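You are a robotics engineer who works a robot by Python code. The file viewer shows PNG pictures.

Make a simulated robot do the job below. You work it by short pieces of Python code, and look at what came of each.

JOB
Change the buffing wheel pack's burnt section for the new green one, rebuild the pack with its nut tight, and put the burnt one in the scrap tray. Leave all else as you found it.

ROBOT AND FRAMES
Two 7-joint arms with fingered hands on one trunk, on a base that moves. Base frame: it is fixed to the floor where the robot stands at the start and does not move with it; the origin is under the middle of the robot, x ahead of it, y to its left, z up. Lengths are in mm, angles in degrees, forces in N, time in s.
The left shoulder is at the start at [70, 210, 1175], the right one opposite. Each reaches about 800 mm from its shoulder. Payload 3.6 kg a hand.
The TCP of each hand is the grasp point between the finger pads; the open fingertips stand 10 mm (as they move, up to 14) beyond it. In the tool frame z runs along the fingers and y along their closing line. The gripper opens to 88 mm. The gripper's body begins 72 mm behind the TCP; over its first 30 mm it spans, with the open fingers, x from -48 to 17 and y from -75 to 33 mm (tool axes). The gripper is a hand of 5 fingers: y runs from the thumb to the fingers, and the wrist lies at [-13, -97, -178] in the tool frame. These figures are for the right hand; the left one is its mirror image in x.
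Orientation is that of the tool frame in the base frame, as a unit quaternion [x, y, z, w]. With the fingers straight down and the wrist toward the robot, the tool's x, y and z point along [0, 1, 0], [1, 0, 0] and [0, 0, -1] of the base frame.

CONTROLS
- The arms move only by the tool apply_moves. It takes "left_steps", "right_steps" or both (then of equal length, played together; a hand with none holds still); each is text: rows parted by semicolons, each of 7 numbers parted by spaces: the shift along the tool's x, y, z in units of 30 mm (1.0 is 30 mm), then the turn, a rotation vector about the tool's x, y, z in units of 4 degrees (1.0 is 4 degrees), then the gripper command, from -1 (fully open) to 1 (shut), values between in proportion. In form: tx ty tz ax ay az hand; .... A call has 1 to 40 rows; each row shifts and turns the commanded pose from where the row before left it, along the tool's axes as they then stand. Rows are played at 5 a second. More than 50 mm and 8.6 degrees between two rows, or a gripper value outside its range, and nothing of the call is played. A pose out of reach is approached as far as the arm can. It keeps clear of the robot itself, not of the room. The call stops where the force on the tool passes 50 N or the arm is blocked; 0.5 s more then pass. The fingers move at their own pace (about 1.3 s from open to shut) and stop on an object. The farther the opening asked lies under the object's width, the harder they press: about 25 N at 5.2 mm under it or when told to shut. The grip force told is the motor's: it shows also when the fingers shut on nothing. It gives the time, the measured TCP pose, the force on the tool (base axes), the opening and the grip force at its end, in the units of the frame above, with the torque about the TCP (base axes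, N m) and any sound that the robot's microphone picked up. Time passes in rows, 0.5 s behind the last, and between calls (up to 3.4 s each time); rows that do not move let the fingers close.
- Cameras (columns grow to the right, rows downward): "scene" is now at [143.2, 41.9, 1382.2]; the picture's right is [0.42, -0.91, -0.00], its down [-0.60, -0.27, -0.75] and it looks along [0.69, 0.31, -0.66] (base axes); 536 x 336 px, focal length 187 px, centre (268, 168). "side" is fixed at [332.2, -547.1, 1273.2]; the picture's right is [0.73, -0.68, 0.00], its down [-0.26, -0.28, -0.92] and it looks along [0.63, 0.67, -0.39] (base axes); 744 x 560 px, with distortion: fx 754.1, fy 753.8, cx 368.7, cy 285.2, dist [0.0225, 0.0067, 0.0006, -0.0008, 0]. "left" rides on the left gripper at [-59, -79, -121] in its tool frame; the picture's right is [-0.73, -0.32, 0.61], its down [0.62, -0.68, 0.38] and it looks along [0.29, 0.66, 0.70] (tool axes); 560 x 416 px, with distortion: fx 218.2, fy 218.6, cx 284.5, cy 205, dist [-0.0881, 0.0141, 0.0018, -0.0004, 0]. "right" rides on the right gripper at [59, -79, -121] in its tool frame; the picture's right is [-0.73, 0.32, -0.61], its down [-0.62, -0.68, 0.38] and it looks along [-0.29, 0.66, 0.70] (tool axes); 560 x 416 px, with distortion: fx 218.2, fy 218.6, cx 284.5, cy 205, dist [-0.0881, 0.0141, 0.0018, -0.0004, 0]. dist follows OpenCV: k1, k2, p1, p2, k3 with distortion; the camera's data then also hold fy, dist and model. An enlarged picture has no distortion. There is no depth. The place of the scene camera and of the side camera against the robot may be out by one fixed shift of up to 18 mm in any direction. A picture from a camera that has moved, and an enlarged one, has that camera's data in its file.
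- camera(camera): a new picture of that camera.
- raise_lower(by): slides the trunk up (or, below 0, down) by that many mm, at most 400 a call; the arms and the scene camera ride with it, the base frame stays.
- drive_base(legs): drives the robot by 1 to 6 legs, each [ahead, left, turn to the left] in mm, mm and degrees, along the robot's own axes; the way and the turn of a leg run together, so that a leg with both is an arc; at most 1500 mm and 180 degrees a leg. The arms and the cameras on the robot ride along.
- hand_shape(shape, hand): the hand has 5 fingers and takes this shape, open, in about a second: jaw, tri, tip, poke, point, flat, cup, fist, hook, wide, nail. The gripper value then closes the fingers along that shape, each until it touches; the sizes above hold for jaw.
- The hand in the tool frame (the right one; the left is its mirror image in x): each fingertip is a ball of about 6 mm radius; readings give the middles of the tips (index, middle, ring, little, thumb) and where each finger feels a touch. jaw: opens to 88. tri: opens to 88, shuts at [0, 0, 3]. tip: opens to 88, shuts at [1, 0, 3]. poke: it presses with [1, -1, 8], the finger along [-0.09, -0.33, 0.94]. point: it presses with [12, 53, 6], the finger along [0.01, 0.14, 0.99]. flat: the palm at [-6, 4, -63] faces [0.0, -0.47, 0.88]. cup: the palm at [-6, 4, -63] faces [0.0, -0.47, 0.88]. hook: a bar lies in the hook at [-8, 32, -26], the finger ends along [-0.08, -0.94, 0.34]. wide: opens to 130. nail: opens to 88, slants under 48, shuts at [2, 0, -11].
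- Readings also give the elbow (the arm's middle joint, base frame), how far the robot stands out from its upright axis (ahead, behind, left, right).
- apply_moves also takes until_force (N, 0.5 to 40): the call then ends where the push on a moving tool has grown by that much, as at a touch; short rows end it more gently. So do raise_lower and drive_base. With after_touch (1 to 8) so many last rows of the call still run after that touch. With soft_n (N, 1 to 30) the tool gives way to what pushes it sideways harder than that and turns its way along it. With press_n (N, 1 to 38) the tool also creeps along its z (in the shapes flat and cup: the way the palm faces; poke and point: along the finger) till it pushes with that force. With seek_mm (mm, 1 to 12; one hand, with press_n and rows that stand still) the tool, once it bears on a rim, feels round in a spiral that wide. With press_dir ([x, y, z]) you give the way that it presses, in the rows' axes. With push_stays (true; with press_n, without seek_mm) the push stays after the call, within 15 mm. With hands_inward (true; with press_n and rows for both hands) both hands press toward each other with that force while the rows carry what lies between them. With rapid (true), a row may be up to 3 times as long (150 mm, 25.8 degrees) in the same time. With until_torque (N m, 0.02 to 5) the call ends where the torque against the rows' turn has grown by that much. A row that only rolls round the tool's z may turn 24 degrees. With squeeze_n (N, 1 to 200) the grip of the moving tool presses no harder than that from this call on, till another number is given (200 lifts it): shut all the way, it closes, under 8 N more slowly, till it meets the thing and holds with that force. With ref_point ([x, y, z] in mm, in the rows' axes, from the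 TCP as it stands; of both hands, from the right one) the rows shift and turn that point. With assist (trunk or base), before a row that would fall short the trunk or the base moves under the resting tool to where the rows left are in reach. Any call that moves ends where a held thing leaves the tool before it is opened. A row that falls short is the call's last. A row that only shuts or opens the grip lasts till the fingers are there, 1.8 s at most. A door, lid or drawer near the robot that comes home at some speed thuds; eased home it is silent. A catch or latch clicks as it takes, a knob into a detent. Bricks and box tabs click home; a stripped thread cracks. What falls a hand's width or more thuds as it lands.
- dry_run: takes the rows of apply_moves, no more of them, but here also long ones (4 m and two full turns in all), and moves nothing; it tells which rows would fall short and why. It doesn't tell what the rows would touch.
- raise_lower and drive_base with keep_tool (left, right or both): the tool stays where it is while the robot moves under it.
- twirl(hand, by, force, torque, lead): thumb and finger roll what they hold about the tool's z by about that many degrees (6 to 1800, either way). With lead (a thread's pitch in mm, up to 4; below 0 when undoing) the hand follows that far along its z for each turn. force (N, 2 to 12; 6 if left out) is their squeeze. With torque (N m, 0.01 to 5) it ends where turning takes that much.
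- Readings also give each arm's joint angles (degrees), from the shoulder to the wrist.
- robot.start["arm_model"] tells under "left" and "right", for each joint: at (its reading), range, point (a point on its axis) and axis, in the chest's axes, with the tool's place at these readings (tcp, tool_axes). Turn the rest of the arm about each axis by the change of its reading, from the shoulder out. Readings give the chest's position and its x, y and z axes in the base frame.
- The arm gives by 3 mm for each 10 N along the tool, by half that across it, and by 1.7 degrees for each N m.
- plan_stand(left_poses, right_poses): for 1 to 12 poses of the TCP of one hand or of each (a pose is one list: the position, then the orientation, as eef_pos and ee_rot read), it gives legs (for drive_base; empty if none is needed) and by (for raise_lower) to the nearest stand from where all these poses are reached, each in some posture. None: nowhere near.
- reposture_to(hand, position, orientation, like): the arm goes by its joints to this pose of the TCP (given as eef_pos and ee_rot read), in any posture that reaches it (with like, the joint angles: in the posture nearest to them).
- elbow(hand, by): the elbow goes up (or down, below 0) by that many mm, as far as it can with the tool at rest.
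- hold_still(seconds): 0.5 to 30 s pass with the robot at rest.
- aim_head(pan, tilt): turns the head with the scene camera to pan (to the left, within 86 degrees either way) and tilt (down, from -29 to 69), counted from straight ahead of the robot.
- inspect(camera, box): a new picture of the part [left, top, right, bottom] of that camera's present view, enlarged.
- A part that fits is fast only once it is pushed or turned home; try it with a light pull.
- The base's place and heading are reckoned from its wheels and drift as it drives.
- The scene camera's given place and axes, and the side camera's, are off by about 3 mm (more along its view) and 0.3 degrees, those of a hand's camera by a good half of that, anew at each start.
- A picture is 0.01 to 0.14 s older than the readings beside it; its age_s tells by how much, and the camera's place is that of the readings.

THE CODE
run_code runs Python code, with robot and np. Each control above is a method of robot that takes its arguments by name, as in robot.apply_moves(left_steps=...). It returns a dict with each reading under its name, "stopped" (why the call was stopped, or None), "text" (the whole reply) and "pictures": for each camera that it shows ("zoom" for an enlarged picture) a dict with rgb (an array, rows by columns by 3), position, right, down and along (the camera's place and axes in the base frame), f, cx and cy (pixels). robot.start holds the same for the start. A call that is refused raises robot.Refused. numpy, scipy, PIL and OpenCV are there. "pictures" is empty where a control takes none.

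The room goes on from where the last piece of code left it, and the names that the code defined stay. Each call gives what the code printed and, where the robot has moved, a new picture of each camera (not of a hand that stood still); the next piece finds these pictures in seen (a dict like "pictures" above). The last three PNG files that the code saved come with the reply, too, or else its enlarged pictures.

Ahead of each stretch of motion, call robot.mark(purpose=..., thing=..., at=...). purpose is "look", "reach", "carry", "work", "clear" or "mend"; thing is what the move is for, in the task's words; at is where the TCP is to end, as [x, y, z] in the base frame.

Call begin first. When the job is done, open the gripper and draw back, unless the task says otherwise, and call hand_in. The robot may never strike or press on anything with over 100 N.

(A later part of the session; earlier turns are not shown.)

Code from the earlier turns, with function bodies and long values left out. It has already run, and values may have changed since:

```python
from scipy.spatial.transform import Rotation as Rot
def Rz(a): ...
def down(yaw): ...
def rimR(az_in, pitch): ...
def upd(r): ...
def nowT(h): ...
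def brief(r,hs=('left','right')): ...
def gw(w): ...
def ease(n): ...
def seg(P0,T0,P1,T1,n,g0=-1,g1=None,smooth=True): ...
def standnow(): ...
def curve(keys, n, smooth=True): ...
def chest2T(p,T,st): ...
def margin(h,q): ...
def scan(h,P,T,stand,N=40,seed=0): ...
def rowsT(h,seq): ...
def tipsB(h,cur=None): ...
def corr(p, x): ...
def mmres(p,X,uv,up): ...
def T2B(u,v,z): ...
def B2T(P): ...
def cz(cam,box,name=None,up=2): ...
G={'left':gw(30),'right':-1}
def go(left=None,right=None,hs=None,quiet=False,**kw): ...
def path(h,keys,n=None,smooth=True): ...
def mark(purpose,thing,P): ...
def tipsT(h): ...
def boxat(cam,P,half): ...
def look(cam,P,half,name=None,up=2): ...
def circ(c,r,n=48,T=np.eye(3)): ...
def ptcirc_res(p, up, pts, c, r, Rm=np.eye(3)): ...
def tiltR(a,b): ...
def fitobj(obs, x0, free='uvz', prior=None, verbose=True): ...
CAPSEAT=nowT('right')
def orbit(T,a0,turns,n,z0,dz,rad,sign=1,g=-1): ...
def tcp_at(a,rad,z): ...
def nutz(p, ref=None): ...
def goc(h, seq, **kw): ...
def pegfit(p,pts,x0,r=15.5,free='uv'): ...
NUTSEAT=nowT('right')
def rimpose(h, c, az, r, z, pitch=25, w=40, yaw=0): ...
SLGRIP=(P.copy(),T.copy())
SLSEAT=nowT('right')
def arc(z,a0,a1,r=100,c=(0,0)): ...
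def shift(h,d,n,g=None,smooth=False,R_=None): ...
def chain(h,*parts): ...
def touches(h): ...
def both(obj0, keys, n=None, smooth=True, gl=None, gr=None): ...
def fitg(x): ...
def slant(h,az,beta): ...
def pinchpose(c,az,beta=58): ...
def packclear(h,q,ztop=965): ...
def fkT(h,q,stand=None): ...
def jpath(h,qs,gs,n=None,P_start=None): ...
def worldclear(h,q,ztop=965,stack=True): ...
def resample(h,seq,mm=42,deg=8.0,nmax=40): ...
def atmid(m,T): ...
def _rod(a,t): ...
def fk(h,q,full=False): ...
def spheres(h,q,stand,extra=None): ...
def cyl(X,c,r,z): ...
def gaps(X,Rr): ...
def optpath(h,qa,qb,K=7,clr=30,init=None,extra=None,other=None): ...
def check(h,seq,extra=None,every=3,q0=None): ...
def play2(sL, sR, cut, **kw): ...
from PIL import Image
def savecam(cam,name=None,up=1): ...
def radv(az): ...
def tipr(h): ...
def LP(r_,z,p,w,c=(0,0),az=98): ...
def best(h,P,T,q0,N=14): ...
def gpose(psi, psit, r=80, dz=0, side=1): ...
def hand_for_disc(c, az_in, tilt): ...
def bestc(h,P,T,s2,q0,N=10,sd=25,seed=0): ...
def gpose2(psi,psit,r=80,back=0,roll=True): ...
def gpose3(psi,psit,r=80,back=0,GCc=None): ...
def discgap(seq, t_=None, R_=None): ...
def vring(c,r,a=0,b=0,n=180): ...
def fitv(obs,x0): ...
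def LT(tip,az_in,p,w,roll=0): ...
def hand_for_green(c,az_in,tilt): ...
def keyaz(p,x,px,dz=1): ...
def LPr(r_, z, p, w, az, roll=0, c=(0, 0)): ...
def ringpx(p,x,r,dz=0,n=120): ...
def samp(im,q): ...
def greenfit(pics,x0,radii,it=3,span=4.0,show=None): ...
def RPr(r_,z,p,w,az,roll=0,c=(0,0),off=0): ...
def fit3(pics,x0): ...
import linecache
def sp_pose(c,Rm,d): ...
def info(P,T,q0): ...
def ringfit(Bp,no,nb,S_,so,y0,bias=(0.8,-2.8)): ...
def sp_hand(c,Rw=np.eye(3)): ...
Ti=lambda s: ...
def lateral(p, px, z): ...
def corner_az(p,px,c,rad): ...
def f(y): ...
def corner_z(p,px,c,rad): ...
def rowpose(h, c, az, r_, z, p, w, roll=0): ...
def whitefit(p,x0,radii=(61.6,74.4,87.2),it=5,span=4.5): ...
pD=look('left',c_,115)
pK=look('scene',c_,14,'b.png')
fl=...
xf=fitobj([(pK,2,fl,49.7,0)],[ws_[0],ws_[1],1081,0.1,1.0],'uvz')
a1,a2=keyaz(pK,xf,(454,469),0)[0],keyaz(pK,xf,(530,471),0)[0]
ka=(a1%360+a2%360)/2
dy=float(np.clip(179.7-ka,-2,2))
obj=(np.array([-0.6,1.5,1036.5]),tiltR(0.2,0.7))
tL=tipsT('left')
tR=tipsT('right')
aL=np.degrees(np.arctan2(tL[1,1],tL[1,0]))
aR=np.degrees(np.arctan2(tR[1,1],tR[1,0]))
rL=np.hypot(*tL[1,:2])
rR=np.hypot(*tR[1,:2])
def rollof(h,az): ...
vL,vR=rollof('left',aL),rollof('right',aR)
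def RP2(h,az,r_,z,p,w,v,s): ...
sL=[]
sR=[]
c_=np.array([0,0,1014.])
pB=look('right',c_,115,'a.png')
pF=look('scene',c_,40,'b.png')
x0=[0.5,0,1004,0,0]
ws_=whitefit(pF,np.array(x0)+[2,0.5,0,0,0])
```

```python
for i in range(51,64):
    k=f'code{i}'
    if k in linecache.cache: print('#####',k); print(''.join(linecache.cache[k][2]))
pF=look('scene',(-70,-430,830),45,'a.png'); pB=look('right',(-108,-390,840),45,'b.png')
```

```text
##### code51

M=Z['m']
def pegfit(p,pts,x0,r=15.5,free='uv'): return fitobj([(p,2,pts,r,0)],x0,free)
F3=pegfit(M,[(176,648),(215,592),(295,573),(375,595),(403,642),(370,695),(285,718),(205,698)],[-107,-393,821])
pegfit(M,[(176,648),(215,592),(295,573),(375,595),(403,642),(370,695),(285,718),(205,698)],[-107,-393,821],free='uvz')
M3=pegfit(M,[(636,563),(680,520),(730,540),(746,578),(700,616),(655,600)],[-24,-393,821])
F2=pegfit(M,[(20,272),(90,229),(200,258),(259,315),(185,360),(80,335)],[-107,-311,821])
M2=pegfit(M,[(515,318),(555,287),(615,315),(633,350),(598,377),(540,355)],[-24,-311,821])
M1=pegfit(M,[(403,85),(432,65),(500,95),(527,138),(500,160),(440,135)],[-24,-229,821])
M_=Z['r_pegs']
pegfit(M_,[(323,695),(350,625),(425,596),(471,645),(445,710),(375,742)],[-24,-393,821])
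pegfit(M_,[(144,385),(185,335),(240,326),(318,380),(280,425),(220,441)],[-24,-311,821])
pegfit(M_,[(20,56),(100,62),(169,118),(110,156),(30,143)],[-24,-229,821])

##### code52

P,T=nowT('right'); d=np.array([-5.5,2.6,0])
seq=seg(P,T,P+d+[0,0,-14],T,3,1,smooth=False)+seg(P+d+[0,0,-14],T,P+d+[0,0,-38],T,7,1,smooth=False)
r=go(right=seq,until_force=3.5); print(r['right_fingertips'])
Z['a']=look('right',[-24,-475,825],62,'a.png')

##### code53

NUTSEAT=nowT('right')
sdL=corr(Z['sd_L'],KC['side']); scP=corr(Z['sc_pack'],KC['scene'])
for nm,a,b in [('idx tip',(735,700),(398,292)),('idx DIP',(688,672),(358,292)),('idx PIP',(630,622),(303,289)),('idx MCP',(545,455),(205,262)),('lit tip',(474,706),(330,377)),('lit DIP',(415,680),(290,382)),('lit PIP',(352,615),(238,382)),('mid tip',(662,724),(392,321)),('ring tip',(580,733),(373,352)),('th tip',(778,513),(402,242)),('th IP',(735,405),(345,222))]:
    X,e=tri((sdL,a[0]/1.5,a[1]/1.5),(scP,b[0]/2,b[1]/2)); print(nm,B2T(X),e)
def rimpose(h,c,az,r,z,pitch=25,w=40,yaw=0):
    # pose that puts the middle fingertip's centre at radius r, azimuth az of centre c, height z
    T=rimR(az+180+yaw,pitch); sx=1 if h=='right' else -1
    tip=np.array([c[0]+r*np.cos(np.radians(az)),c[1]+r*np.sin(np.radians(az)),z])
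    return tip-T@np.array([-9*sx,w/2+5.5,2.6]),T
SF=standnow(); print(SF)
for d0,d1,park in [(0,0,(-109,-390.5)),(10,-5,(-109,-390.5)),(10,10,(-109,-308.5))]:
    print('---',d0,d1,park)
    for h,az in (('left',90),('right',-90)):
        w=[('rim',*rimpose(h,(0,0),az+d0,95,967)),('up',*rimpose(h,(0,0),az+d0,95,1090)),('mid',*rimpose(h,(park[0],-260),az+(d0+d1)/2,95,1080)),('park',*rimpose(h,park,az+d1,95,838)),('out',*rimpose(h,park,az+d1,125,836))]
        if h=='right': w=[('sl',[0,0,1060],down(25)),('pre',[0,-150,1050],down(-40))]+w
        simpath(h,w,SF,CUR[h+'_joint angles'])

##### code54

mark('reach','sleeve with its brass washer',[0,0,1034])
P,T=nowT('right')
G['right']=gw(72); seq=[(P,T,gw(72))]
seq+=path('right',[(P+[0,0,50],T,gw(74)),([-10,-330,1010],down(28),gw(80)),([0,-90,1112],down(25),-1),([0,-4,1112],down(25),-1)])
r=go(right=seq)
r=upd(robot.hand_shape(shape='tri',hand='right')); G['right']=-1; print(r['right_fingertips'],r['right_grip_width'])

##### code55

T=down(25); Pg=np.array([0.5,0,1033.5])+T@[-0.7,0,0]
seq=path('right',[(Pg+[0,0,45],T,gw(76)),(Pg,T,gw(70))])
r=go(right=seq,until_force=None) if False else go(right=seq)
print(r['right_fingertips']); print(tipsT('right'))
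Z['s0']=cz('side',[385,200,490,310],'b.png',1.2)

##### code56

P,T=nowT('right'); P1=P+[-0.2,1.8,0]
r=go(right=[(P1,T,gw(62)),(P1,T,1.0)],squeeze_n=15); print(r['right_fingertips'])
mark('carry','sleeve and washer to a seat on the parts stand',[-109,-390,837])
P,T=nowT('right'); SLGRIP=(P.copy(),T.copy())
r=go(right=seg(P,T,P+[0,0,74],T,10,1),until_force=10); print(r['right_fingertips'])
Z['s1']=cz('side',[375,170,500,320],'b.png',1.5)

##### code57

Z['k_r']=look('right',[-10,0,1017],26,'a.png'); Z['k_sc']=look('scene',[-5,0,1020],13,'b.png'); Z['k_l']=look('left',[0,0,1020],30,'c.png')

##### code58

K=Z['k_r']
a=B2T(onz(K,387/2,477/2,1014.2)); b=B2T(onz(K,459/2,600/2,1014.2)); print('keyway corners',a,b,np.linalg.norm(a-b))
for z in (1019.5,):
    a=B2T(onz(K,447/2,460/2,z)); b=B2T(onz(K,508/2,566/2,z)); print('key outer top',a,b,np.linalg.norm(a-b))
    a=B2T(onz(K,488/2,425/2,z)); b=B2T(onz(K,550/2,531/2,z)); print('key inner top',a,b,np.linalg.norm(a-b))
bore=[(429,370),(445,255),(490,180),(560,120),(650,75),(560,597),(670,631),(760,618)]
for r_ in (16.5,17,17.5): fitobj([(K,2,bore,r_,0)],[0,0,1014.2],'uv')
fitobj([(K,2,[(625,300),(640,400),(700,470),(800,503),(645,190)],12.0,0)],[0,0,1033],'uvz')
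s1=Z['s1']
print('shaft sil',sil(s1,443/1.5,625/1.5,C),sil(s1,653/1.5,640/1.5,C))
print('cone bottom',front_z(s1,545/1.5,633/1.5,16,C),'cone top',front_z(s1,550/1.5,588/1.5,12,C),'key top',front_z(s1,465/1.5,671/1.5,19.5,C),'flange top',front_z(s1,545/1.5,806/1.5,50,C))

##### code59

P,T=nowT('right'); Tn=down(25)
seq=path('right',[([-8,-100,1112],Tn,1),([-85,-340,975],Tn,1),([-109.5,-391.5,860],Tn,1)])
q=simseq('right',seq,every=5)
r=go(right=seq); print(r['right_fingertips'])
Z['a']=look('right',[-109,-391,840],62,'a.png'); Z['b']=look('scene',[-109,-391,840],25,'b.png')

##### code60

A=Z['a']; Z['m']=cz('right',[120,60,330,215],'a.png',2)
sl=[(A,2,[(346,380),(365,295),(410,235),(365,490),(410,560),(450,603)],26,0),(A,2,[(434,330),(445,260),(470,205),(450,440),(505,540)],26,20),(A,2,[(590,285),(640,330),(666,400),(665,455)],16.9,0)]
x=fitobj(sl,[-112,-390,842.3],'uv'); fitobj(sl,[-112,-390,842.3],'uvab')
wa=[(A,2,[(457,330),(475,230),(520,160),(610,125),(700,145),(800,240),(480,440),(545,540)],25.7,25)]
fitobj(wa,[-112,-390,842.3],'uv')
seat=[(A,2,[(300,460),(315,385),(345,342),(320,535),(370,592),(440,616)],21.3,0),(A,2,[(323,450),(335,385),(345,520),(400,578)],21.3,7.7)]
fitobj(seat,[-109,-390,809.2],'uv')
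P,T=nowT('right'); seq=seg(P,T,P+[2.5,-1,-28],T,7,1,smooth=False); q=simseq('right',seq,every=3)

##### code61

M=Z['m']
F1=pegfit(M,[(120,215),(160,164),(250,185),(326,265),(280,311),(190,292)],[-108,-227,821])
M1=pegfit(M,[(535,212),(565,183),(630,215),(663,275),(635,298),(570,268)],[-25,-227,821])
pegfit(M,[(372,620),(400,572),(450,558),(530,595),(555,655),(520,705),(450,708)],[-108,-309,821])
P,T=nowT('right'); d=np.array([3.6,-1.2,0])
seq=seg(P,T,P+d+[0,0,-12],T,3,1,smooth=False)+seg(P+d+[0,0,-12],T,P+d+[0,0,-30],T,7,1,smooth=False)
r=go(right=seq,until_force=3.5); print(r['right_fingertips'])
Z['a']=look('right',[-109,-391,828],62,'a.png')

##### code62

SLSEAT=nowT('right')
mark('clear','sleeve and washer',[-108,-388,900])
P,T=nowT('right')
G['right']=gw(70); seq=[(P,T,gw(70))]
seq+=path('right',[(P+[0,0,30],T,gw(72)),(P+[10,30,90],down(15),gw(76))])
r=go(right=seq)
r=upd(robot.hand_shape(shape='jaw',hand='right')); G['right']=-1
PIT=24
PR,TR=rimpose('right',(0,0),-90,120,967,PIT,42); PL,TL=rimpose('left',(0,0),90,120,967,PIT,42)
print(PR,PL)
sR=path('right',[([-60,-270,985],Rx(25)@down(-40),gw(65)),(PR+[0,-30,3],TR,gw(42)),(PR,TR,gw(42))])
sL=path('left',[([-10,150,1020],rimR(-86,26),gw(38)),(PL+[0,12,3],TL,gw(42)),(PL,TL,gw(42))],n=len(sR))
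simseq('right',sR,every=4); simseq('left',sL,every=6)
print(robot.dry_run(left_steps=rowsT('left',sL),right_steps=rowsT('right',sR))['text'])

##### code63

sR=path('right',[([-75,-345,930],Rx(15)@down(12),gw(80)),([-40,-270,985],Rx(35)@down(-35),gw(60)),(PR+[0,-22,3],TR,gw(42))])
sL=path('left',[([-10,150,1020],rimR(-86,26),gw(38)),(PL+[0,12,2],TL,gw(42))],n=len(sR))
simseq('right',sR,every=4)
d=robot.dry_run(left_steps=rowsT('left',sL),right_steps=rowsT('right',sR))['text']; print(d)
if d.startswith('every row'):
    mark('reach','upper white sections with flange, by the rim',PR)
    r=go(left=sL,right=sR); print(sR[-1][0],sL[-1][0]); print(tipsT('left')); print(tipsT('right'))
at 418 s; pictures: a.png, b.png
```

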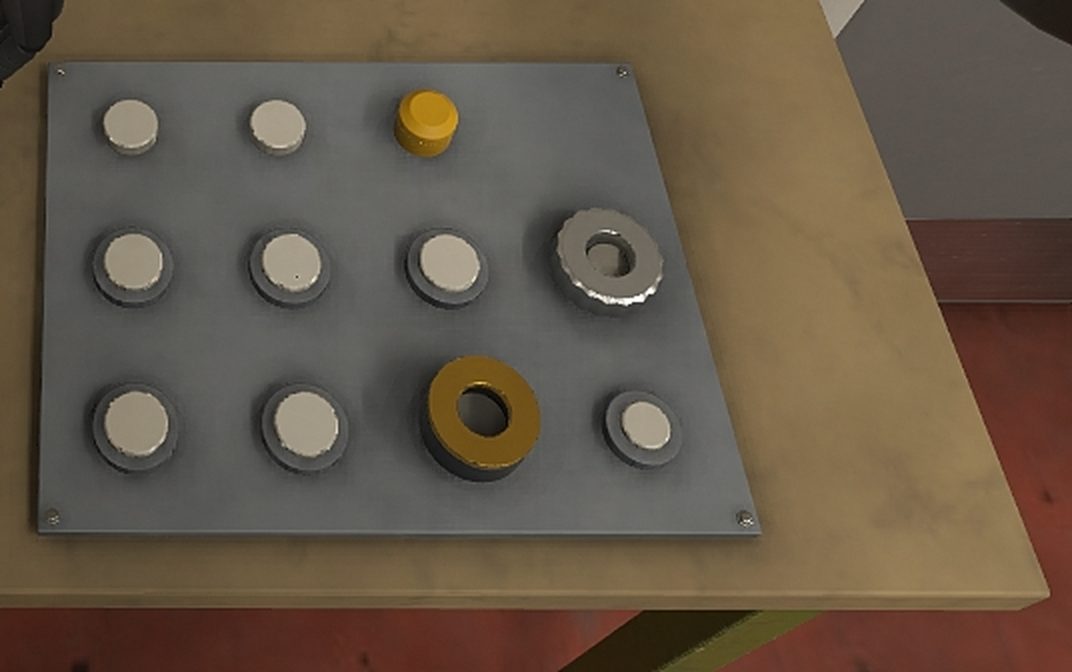

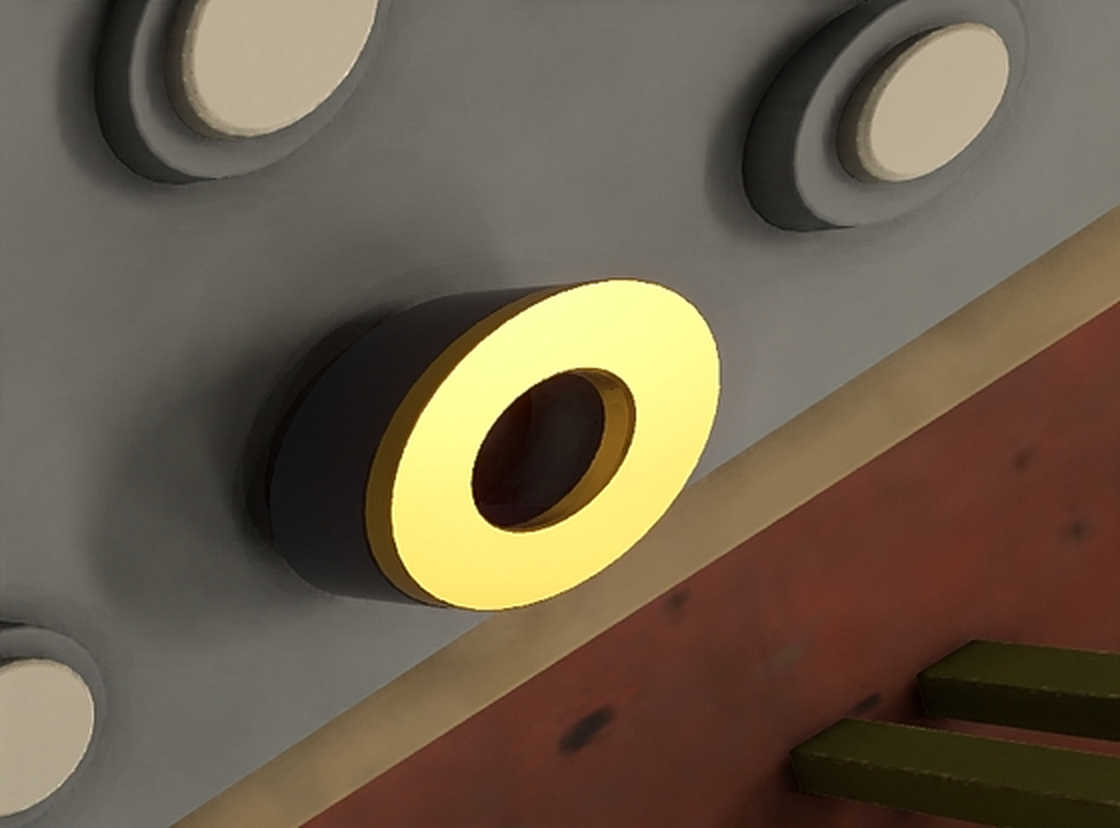

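```python
import linecache, inspect as _i, re
keys=sorted([k for k in linecache.cache if re.fullmatch(r'code\d+',k)],key=lambda s:int(s[4:]))
print(keys[0],keys[-1],len(keys))
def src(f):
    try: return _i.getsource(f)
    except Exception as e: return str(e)
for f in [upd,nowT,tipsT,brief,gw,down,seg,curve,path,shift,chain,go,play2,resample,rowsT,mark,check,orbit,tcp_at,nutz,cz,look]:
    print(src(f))
```

```text
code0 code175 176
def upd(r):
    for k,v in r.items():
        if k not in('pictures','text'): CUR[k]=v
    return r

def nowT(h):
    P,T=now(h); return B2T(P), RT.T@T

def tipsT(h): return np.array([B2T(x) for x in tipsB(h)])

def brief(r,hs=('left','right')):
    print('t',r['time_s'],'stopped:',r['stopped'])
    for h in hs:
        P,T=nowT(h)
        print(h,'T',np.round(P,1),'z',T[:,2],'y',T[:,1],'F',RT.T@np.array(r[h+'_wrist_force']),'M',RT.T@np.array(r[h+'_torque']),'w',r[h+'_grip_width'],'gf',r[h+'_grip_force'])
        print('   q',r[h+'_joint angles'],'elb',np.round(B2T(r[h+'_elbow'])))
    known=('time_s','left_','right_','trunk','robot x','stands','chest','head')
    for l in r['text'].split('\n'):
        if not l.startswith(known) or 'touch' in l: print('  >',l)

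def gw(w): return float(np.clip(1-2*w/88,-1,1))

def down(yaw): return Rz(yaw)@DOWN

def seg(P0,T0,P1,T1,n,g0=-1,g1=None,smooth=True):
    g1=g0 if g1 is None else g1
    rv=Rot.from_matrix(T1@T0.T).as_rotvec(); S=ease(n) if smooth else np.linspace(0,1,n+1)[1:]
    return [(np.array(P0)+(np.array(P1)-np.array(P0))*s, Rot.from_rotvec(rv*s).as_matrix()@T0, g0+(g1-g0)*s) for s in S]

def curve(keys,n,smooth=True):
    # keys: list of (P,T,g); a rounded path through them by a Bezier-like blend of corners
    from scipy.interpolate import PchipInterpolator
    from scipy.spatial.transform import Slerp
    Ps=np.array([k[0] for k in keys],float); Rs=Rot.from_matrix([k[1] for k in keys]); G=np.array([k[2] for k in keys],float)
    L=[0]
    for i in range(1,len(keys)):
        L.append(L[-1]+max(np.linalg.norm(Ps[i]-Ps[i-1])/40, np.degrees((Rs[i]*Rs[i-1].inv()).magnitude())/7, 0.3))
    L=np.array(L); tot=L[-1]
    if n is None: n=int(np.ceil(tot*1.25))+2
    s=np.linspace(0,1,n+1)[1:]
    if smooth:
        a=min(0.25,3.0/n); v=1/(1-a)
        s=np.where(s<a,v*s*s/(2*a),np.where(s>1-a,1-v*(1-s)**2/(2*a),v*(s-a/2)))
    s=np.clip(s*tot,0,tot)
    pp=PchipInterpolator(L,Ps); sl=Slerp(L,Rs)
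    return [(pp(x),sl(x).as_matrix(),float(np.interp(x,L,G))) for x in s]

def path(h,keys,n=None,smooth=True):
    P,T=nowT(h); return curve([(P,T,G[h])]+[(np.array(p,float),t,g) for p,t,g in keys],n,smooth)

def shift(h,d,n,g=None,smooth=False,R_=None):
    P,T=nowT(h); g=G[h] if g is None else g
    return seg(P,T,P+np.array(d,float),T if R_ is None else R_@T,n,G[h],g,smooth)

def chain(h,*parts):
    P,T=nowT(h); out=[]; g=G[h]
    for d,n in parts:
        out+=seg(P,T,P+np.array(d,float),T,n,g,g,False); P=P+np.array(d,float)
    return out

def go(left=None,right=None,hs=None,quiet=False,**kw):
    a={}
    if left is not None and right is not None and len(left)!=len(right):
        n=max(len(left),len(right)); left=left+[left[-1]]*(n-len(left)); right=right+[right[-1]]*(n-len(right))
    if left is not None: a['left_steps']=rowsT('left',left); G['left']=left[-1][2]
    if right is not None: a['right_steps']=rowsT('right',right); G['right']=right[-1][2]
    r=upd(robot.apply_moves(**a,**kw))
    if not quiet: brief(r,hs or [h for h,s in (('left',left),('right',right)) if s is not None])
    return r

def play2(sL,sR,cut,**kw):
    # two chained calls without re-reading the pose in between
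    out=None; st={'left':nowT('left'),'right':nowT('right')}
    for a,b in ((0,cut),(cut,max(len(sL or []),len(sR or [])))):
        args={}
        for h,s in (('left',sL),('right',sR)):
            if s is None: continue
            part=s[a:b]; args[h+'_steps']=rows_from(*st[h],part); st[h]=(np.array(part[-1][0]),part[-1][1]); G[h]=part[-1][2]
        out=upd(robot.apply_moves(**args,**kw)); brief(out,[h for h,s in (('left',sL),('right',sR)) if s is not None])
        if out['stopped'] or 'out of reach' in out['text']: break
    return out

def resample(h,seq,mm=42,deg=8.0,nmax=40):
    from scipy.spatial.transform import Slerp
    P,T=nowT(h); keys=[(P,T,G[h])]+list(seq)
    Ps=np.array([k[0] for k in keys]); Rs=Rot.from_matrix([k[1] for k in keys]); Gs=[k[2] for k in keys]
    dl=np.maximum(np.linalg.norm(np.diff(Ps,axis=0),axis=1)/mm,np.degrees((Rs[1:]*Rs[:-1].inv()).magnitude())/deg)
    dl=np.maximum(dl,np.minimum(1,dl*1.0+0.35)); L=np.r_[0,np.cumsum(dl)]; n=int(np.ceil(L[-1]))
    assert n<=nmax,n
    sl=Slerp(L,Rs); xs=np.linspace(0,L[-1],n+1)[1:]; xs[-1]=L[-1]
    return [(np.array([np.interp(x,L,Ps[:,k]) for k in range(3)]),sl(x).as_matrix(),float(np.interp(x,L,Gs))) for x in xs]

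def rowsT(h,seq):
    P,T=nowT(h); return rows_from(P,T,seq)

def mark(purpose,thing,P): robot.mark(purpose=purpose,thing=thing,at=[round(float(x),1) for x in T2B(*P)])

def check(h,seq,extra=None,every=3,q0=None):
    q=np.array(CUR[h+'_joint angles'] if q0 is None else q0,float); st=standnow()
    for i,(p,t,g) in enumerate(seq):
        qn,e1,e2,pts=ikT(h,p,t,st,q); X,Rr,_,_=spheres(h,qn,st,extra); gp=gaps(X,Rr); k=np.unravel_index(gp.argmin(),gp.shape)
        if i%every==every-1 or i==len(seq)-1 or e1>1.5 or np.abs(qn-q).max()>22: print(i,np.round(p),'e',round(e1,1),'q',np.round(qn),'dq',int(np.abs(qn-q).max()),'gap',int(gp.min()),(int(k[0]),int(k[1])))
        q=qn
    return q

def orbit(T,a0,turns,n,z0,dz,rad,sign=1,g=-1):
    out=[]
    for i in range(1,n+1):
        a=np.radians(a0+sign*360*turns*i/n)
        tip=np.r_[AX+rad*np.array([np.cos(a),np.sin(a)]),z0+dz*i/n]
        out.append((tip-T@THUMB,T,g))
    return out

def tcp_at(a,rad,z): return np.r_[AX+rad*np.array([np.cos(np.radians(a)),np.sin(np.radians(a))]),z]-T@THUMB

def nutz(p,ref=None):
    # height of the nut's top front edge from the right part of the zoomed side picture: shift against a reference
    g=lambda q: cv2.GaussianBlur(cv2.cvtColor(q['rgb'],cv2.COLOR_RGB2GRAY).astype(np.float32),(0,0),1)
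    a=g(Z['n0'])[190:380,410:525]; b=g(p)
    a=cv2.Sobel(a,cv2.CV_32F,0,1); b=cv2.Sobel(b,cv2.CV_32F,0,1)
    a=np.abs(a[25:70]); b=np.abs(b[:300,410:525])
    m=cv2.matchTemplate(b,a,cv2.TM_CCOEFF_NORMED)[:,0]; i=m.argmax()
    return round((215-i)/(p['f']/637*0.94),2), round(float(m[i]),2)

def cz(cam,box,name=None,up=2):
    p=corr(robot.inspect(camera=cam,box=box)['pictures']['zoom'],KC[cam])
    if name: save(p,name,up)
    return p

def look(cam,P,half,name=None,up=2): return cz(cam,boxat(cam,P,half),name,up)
at 418 s; pictures: none, as the robot has not moved
```

```python
out=''
for k in range(30,48):
    n='code%d'%k
    if n in linecache.cache: out+='#### '+n+'\n'+''.join(linecache.cache[n][2])+'\n'
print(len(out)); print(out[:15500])
```

```text
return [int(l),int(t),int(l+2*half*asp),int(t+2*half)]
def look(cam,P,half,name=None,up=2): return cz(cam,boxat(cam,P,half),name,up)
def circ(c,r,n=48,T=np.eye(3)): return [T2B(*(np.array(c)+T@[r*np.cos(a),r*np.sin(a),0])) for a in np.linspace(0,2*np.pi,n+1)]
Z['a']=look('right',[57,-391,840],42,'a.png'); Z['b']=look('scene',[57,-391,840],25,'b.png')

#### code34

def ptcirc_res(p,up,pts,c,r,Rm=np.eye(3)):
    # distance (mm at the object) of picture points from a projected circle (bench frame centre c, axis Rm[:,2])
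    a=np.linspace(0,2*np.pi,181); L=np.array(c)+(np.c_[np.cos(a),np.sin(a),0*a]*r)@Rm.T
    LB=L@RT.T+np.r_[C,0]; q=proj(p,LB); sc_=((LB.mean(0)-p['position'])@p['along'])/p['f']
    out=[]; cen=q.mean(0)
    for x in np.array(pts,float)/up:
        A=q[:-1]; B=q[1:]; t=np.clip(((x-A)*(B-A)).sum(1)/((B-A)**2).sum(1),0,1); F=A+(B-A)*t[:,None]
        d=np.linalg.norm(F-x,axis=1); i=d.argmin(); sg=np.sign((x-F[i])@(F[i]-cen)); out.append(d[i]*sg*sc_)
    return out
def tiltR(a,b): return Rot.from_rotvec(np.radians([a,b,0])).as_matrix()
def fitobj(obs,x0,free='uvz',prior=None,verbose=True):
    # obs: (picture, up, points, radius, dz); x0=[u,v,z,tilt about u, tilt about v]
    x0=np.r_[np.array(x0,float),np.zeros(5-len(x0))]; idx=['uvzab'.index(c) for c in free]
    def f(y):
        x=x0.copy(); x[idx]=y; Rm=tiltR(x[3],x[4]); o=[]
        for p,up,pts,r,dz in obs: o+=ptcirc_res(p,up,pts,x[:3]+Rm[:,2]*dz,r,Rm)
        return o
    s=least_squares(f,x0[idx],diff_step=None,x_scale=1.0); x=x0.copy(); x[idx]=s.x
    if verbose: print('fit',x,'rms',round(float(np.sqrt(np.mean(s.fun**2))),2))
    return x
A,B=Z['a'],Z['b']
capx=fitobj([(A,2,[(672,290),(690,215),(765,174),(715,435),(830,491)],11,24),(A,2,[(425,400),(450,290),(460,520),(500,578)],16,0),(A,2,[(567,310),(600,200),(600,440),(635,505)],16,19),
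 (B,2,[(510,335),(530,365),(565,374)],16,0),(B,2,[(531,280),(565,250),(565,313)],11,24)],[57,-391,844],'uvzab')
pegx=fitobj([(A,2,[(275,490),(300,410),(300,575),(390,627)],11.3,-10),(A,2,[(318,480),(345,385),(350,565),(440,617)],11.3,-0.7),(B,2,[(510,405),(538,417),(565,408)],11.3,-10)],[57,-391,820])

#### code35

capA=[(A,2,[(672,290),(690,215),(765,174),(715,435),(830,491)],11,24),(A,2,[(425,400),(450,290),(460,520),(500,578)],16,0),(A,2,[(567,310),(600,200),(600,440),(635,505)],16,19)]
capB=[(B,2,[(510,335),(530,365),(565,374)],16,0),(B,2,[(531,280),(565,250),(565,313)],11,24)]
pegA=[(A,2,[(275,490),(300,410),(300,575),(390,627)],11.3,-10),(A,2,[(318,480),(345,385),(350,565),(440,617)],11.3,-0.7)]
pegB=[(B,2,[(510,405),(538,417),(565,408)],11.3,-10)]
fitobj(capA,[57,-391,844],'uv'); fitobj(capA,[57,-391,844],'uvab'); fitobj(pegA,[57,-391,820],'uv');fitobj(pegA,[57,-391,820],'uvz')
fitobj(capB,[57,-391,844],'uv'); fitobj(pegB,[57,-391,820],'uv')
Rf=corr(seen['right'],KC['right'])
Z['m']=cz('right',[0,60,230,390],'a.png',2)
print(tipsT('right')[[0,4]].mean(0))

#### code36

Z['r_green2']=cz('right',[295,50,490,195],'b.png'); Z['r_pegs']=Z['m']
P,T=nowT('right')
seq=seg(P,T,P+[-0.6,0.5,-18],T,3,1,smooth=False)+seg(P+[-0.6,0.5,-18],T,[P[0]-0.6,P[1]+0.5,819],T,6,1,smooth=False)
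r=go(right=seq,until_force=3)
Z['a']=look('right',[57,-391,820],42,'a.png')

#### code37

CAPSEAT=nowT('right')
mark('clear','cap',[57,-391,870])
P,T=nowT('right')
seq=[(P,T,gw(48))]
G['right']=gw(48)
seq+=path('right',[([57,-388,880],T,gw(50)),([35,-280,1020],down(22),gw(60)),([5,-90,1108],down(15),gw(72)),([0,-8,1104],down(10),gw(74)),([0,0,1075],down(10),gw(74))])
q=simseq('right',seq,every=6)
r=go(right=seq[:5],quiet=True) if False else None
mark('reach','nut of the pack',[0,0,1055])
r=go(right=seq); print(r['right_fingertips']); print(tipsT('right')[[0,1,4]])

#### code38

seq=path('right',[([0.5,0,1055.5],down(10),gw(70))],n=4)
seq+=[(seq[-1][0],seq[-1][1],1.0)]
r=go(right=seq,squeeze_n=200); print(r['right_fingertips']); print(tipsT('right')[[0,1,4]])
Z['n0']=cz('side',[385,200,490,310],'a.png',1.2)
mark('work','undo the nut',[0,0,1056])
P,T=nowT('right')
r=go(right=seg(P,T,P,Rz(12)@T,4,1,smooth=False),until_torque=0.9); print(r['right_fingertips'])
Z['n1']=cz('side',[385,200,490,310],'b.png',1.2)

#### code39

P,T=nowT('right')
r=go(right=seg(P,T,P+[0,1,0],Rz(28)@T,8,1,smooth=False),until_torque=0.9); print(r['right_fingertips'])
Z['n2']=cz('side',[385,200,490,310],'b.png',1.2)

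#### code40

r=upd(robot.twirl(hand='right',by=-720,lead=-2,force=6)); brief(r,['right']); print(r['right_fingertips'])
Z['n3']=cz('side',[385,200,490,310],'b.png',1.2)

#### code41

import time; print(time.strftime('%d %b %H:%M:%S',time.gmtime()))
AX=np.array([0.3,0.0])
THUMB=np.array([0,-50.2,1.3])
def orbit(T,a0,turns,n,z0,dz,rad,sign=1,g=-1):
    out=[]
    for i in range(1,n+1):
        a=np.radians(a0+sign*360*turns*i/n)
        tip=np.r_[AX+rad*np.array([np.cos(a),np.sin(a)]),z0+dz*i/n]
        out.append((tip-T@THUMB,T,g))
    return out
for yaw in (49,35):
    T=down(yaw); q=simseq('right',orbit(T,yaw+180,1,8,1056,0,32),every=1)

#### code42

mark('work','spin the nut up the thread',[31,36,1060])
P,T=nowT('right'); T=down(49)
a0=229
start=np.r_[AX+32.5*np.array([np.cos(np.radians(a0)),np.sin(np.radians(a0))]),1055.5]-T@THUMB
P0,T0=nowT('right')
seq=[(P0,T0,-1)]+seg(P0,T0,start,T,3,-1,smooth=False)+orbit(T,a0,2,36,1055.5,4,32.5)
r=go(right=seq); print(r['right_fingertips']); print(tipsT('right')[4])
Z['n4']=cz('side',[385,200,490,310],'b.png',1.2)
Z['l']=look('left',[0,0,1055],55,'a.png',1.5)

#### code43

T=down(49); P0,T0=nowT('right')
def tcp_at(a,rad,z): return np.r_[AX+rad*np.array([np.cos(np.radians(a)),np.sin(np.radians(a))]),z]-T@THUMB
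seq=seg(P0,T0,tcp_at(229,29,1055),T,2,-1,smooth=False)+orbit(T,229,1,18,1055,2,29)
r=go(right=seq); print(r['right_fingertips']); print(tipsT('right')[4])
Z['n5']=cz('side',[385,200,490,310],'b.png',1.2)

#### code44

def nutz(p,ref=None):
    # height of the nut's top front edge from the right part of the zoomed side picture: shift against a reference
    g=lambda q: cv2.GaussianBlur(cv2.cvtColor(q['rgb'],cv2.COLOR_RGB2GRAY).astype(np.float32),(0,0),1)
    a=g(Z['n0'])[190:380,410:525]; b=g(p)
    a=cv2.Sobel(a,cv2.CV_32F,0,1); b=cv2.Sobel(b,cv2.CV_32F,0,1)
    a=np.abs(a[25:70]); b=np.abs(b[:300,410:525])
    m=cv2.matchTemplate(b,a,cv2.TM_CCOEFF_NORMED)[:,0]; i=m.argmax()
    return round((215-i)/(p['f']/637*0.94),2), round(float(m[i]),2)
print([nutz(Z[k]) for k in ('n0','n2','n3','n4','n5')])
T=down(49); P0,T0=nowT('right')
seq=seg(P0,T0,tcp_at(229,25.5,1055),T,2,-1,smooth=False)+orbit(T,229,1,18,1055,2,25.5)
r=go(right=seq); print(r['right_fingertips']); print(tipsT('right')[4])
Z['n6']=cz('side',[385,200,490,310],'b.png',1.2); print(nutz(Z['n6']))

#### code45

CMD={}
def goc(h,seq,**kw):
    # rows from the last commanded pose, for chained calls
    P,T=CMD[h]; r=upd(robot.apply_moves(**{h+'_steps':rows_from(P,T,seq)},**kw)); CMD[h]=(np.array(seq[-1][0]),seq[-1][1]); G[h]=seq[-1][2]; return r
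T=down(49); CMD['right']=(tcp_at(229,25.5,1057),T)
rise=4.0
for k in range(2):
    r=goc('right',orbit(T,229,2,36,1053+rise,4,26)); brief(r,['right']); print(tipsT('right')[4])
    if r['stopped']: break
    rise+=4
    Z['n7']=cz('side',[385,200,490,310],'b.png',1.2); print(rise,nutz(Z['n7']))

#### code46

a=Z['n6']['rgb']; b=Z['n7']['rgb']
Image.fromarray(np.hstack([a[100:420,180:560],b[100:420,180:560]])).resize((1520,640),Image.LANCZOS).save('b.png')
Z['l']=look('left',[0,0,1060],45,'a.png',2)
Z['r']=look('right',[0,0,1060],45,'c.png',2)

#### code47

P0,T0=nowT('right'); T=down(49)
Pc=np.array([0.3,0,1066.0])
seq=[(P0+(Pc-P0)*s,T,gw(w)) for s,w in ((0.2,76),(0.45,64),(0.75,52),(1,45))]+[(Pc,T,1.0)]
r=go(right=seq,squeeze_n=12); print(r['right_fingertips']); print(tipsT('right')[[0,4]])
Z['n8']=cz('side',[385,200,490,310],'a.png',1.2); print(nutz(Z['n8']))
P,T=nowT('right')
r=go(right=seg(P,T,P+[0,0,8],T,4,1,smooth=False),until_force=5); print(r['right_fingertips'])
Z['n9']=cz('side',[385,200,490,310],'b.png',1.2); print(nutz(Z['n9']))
at 418 s; pictures: none, as the robot has not moved
```

```python
out=''
for k in range(48,68):
    n='code%d'%k
    if n in linecache.cache: out+='#### '+n+'\n'+''.join(linecache.cache[n][2])+'\n'
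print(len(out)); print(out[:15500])
```

```text
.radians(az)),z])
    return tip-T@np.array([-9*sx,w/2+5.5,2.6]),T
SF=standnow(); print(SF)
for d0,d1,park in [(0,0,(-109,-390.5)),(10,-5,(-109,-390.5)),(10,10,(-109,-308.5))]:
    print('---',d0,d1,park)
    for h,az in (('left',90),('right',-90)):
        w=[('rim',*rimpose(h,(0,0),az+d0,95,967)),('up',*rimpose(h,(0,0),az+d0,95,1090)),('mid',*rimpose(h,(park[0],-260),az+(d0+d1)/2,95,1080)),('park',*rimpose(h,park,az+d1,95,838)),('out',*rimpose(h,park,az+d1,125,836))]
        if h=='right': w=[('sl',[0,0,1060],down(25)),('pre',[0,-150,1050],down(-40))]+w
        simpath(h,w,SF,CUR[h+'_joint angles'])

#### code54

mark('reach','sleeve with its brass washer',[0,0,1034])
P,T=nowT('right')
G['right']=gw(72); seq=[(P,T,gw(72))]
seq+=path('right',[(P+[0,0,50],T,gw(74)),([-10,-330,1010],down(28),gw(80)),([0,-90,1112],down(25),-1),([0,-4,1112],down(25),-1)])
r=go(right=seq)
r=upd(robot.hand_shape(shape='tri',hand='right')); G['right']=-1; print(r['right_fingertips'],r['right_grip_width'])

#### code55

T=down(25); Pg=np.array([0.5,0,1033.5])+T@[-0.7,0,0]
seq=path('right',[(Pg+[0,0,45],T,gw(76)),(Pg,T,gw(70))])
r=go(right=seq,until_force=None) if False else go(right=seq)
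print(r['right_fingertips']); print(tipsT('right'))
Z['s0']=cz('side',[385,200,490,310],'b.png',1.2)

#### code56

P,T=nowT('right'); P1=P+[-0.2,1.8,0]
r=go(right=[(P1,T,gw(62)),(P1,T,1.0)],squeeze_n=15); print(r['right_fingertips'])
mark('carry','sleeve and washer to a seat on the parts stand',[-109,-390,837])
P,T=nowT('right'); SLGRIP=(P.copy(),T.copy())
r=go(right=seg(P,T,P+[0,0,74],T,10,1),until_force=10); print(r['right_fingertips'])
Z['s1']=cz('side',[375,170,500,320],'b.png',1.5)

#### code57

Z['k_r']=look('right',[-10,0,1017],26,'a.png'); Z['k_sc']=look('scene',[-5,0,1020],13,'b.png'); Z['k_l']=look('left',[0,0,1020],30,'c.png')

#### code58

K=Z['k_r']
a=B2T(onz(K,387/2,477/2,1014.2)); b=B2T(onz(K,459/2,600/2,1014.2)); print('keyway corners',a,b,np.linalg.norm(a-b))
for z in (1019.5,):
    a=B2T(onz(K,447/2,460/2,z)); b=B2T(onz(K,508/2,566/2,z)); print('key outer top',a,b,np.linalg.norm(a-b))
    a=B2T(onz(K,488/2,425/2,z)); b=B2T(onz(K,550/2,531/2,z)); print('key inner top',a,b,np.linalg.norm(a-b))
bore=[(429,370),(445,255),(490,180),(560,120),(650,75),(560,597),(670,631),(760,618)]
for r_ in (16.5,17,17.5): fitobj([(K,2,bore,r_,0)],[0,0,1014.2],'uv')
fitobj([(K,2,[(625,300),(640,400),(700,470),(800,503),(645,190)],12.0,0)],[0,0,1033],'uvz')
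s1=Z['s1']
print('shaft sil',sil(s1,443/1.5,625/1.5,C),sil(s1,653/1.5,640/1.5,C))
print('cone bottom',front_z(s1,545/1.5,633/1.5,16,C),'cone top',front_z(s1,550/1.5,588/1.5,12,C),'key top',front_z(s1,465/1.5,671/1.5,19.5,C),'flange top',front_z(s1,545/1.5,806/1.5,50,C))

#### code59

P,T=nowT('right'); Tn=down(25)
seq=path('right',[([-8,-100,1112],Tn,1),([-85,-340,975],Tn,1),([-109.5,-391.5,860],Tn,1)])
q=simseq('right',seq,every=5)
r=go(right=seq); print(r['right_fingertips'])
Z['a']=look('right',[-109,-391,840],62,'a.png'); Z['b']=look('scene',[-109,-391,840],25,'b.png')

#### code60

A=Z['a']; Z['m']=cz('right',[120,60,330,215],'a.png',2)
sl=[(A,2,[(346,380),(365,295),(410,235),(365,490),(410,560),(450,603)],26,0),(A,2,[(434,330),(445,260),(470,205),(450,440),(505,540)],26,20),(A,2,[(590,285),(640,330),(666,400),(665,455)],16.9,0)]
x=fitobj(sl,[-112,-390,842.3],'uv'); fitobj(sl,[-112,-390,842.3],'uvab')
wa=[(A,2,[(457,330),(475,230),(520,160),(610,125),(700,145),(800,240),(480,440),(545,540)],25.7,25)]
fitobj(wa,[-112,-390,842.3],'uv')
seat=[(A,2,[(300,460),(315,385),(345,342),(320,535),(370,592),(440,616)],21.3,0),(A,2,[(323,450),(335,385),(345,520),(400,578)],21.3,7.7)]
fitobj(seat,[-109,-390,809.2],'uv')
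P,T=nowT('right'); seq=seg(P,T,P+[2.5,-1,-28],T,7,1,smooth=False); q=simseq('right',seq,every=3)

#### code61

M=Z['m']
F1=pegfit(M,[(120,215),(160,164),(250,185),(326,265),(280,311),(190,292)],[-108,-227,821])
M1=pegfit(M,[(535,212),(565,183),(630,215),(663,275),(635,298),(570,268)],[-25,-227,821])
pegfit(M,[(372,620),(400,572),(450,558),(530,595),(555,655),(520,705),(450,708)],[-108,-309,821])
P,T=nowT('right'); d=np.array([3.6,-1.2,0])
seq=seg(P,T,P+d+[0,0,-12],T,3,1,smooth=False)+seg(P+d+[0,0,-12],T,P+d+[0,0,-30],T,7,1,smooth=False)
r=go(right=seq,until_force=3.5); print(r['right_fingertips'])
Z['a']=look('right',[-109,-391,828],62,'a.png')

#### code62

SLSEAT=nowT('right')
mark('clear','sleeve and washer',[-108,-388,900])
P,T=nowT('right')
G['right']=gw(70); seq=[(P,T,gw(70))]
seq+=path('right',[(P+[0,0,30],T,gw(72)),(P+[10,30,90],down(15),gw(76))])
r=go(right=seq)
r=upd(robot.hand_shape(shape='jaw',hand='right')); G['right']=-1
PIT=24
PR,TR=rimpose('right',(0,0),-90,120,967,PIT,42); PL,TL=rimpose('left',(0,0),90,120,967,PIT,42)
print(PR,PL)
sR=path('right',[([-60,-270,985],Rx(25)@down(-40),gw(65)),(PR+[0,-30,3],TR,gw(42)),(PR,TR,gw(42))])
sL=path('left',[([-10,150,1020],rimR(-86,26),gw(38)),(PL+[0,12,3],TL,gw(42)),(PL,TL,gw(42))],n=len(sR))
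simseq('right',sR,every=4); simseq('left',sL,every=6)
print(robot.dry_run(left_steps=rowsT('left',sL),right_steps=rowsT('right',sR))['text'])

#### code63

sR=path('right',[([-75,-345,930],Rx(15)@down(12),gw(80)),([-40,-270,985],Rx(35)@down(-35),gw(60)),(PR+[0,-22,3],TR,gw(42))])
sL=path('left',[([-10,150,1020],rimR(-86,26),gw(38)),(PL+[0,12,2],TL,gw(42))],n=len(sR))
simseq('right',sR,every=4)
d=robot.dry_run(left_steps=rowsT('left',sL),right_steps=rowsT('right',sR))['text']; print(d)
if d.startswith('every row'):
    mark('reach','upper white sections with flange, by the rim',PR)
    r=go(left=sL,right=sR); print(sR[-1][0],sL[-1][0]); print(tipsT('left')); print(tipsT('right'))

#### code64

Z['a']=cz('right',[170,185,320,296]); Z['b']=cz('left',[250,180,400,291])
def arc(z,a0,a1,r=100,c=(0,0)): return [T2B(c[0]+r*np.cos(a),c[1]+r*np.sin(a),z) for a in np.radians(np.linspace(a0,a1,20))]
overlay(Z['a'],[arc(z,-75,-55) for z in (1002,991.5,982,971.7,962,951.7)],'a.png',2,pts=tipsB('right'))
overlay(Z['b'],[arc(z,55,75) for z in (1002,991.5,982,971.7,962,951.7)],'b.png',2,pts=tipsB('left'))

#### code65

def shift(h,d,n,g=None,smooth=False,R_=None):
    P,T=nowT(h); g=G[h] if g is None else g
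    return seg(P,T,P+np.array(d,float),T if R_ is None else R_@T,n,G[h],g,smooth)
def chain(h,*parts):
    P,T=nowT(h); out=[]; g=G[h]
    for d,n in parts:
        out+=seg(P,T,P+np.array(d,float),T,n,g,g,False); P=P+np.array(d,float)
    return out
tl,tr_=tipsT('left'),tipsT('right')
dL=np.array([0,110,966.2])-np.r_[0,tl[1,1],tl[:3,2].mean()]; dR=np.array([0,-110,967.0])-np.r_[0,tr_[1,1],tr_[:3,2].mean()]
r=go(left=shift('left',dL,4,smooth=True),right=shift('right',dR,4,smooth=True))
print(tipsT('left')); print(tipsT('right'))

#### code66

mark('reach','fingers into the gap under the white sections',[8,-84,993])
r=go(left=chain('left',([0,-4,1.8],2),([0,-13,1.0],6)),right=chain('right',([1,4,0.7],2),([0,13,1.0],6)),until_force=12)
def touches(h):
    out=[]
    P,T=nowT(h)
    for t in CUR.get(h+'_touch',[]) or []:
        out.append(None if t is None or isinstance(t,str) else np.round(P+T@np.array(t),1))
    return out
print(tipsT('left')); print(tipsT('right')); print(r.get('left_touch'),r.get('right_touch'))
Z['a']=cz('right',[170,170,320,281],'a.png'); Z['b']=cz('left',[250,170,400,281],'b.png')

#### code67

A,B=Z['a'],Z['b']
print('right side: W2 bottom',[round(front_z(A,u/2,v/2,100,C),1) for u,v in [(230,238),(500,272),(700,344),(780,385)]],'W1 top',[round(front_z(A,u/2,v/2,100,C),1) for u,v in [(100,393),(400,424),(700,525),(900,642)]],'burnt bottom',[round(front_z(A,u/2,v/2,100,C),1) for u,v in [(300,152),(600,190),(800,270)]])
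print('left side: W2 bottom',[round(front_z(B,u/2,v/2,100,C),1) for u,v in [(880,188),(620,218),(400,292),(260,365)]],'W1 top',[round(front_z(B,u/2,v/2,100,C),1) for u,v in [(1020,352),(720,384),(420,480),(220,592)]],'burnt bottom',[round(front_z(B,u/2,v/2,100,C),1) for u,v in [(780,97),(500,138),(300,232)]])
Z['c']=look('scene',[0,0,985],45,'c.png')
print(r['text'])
at 418 s; pictures: none, as the robot has not moved
```

```python
out=''
for k in range(48,54):
    n='code%d'%k
    if n in linecache.cache: out+='#### '+n+'\n'+''.join(linecache.cache[n][2])+'\n'
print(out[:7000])
print(nowT('left'),nowT('right'),G,standnow())
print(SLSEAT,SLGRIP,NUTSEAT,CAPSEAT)
print(tipsT('left'),tipsT('right'))
savecam('scene','a.png') if False else None
Image.fromarray(robot.camera(camera='scene')['pictures']['scene']['rgb']).resize((1072,672),Image.LANCZOS).save('a.png')
Image.fromarray(robot.camera(camera='side')['pictures']['side']['rgb']).save('b.png')
Image.fromarray(robot.camera(camera='left')['pictures']['left']['rgb']).resize((1120,832),Image.LANCZOS).save('c.png')
```

```text
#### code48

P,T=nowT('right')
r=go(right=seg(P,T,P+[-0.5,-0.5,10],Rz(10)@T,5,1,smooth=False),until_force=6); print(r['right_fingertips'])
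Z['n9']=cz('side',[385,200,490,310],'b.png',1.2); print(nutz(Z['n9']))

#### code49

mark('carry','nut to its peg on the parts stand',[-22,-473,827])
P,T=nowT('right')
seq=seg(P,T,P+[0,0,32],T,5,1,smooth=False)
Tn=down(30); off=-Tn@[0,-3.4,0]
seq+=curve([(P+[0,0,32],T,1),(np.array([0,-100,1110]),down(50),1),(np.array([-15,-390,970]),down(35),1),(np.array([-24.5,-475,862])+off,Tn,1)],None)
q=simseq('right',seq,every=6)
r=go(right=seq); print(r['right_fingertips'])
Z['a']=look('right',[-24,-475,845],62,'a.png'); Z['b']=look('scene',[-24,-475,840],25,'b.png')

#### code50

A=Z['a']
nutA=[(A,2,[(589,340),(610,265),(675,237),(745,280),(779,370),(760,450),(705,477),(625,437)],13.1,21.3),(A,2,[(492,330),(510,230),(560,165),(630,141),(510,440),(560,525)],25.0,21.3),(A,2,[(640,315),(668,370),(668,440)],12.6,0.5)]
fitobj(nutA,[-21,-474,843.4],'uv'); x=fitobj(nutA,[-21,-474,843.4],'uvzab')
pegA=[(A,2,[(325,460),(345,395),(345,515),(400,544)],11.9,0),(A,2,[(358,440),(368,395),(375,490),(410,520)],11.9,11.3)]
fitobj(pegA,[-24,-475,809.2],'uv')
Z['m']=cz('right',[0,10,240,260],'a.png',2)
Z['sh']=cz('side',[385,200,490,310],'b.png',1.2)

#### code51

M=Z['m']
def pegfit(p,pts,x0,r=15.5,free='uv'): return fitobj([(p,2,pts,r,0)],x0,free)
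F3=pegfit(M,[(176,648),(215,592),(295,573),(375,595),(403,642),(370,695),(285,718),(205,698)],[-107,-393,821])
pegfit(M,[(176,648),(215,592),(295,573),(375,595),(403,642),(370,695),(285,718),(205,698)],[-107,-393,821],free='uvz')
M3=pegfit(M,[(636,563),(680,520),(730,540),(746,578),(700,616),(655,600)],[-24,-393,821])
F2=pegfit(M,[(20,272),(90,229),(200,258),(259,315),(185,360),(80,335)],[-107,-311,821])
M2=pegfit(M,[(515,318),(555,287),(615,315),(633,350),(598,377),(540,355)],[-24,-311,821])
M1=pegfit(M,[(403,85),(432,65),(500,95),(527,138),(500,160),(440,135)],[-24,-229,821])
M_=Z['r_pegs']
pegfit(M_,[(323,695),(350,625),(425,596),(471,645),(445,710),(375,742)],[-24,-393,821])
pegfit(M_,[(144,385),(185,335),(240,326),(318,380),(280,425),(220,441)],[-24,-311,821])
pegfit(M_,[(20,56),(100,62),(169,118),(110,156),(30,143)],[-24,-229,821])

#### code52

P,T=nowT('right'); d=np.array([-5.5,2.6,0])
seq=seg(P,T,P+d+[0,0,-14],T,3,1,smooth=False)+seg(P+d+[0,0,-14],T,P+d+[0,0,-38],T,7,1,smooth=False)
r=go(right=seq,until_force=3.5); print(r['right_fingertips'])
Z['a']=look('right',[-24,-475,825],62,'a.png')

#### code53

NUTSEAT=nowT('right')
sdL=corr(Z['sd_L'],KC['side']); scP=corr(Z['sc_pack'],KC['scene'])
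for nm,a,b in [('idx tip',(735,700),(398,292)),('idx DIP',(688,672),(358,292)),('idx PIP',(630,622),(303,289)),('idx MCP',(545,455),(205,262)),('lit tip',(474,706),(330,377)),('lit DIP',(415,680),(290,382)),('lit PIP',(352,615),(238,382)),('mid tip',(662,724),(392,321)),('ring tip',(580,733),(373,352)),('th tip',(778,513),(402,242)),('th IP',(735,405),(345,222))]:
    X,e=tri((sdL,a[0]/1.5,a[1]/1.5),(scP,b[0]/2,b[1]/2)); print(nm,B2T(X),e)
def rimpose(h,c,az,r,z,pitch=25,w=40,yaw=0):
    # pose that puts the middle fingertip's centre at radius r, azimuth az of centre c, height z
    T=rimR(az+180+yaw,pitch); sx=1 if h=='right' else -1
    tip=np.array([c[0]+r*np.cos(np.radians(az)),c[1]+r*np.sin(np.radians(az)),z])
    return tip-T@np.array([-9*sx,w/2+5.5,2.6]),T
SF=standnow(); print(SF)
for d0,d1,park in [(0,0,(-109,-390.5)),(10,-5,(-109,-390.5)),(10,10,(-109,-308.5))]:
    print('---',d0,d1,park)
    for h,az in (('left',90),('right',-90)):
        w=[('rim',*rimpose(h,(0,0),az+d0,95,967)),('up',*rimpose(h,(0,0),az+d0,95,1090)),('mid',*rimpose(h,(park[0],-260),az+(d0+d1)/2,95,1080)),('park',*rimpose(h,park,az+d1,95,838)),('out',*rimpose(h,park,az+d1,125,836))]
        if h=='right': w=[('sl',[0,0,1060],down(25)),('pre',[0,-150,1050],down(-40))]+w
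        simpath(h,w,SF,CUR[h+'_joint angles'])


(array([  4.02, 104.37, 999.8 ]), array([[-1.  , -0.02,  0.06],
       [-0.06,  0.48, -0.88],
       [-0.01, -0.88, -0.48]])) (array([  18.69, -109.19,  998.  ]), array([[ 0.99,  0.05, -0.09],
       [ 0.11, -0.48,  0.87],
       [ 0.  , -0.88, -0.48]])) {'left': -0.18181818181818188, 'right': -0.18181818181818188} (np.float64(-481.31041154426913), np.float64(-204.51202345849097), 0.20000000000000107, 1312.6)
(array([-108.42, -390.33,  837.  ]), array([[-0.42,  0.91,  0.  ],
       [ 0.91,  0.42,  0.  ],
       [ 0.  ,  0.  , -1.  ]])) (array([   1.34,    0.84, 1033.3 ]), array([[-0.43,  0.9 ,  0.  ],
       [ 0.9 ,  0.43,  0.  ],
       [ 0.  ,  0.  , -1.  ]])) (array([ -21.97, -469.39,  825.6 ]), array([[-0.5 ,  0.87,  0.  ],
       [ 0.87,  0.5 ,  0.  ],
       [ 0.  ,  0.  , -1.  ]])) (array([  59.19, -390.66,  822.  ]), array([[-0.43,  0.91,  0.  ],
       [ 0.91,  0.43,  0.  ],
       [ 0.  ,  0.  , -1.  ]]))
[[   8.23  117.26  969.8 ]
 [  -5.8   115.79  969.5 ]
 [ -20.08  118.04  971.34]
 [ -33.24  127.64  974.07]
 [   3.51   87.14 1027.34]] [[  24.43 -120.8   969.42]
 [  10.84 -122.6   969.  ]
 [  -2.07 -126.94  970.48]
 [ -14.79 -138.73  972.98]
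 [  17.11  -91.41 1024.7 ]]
at 418 s; pictures: a.png, b.png, c.png
```

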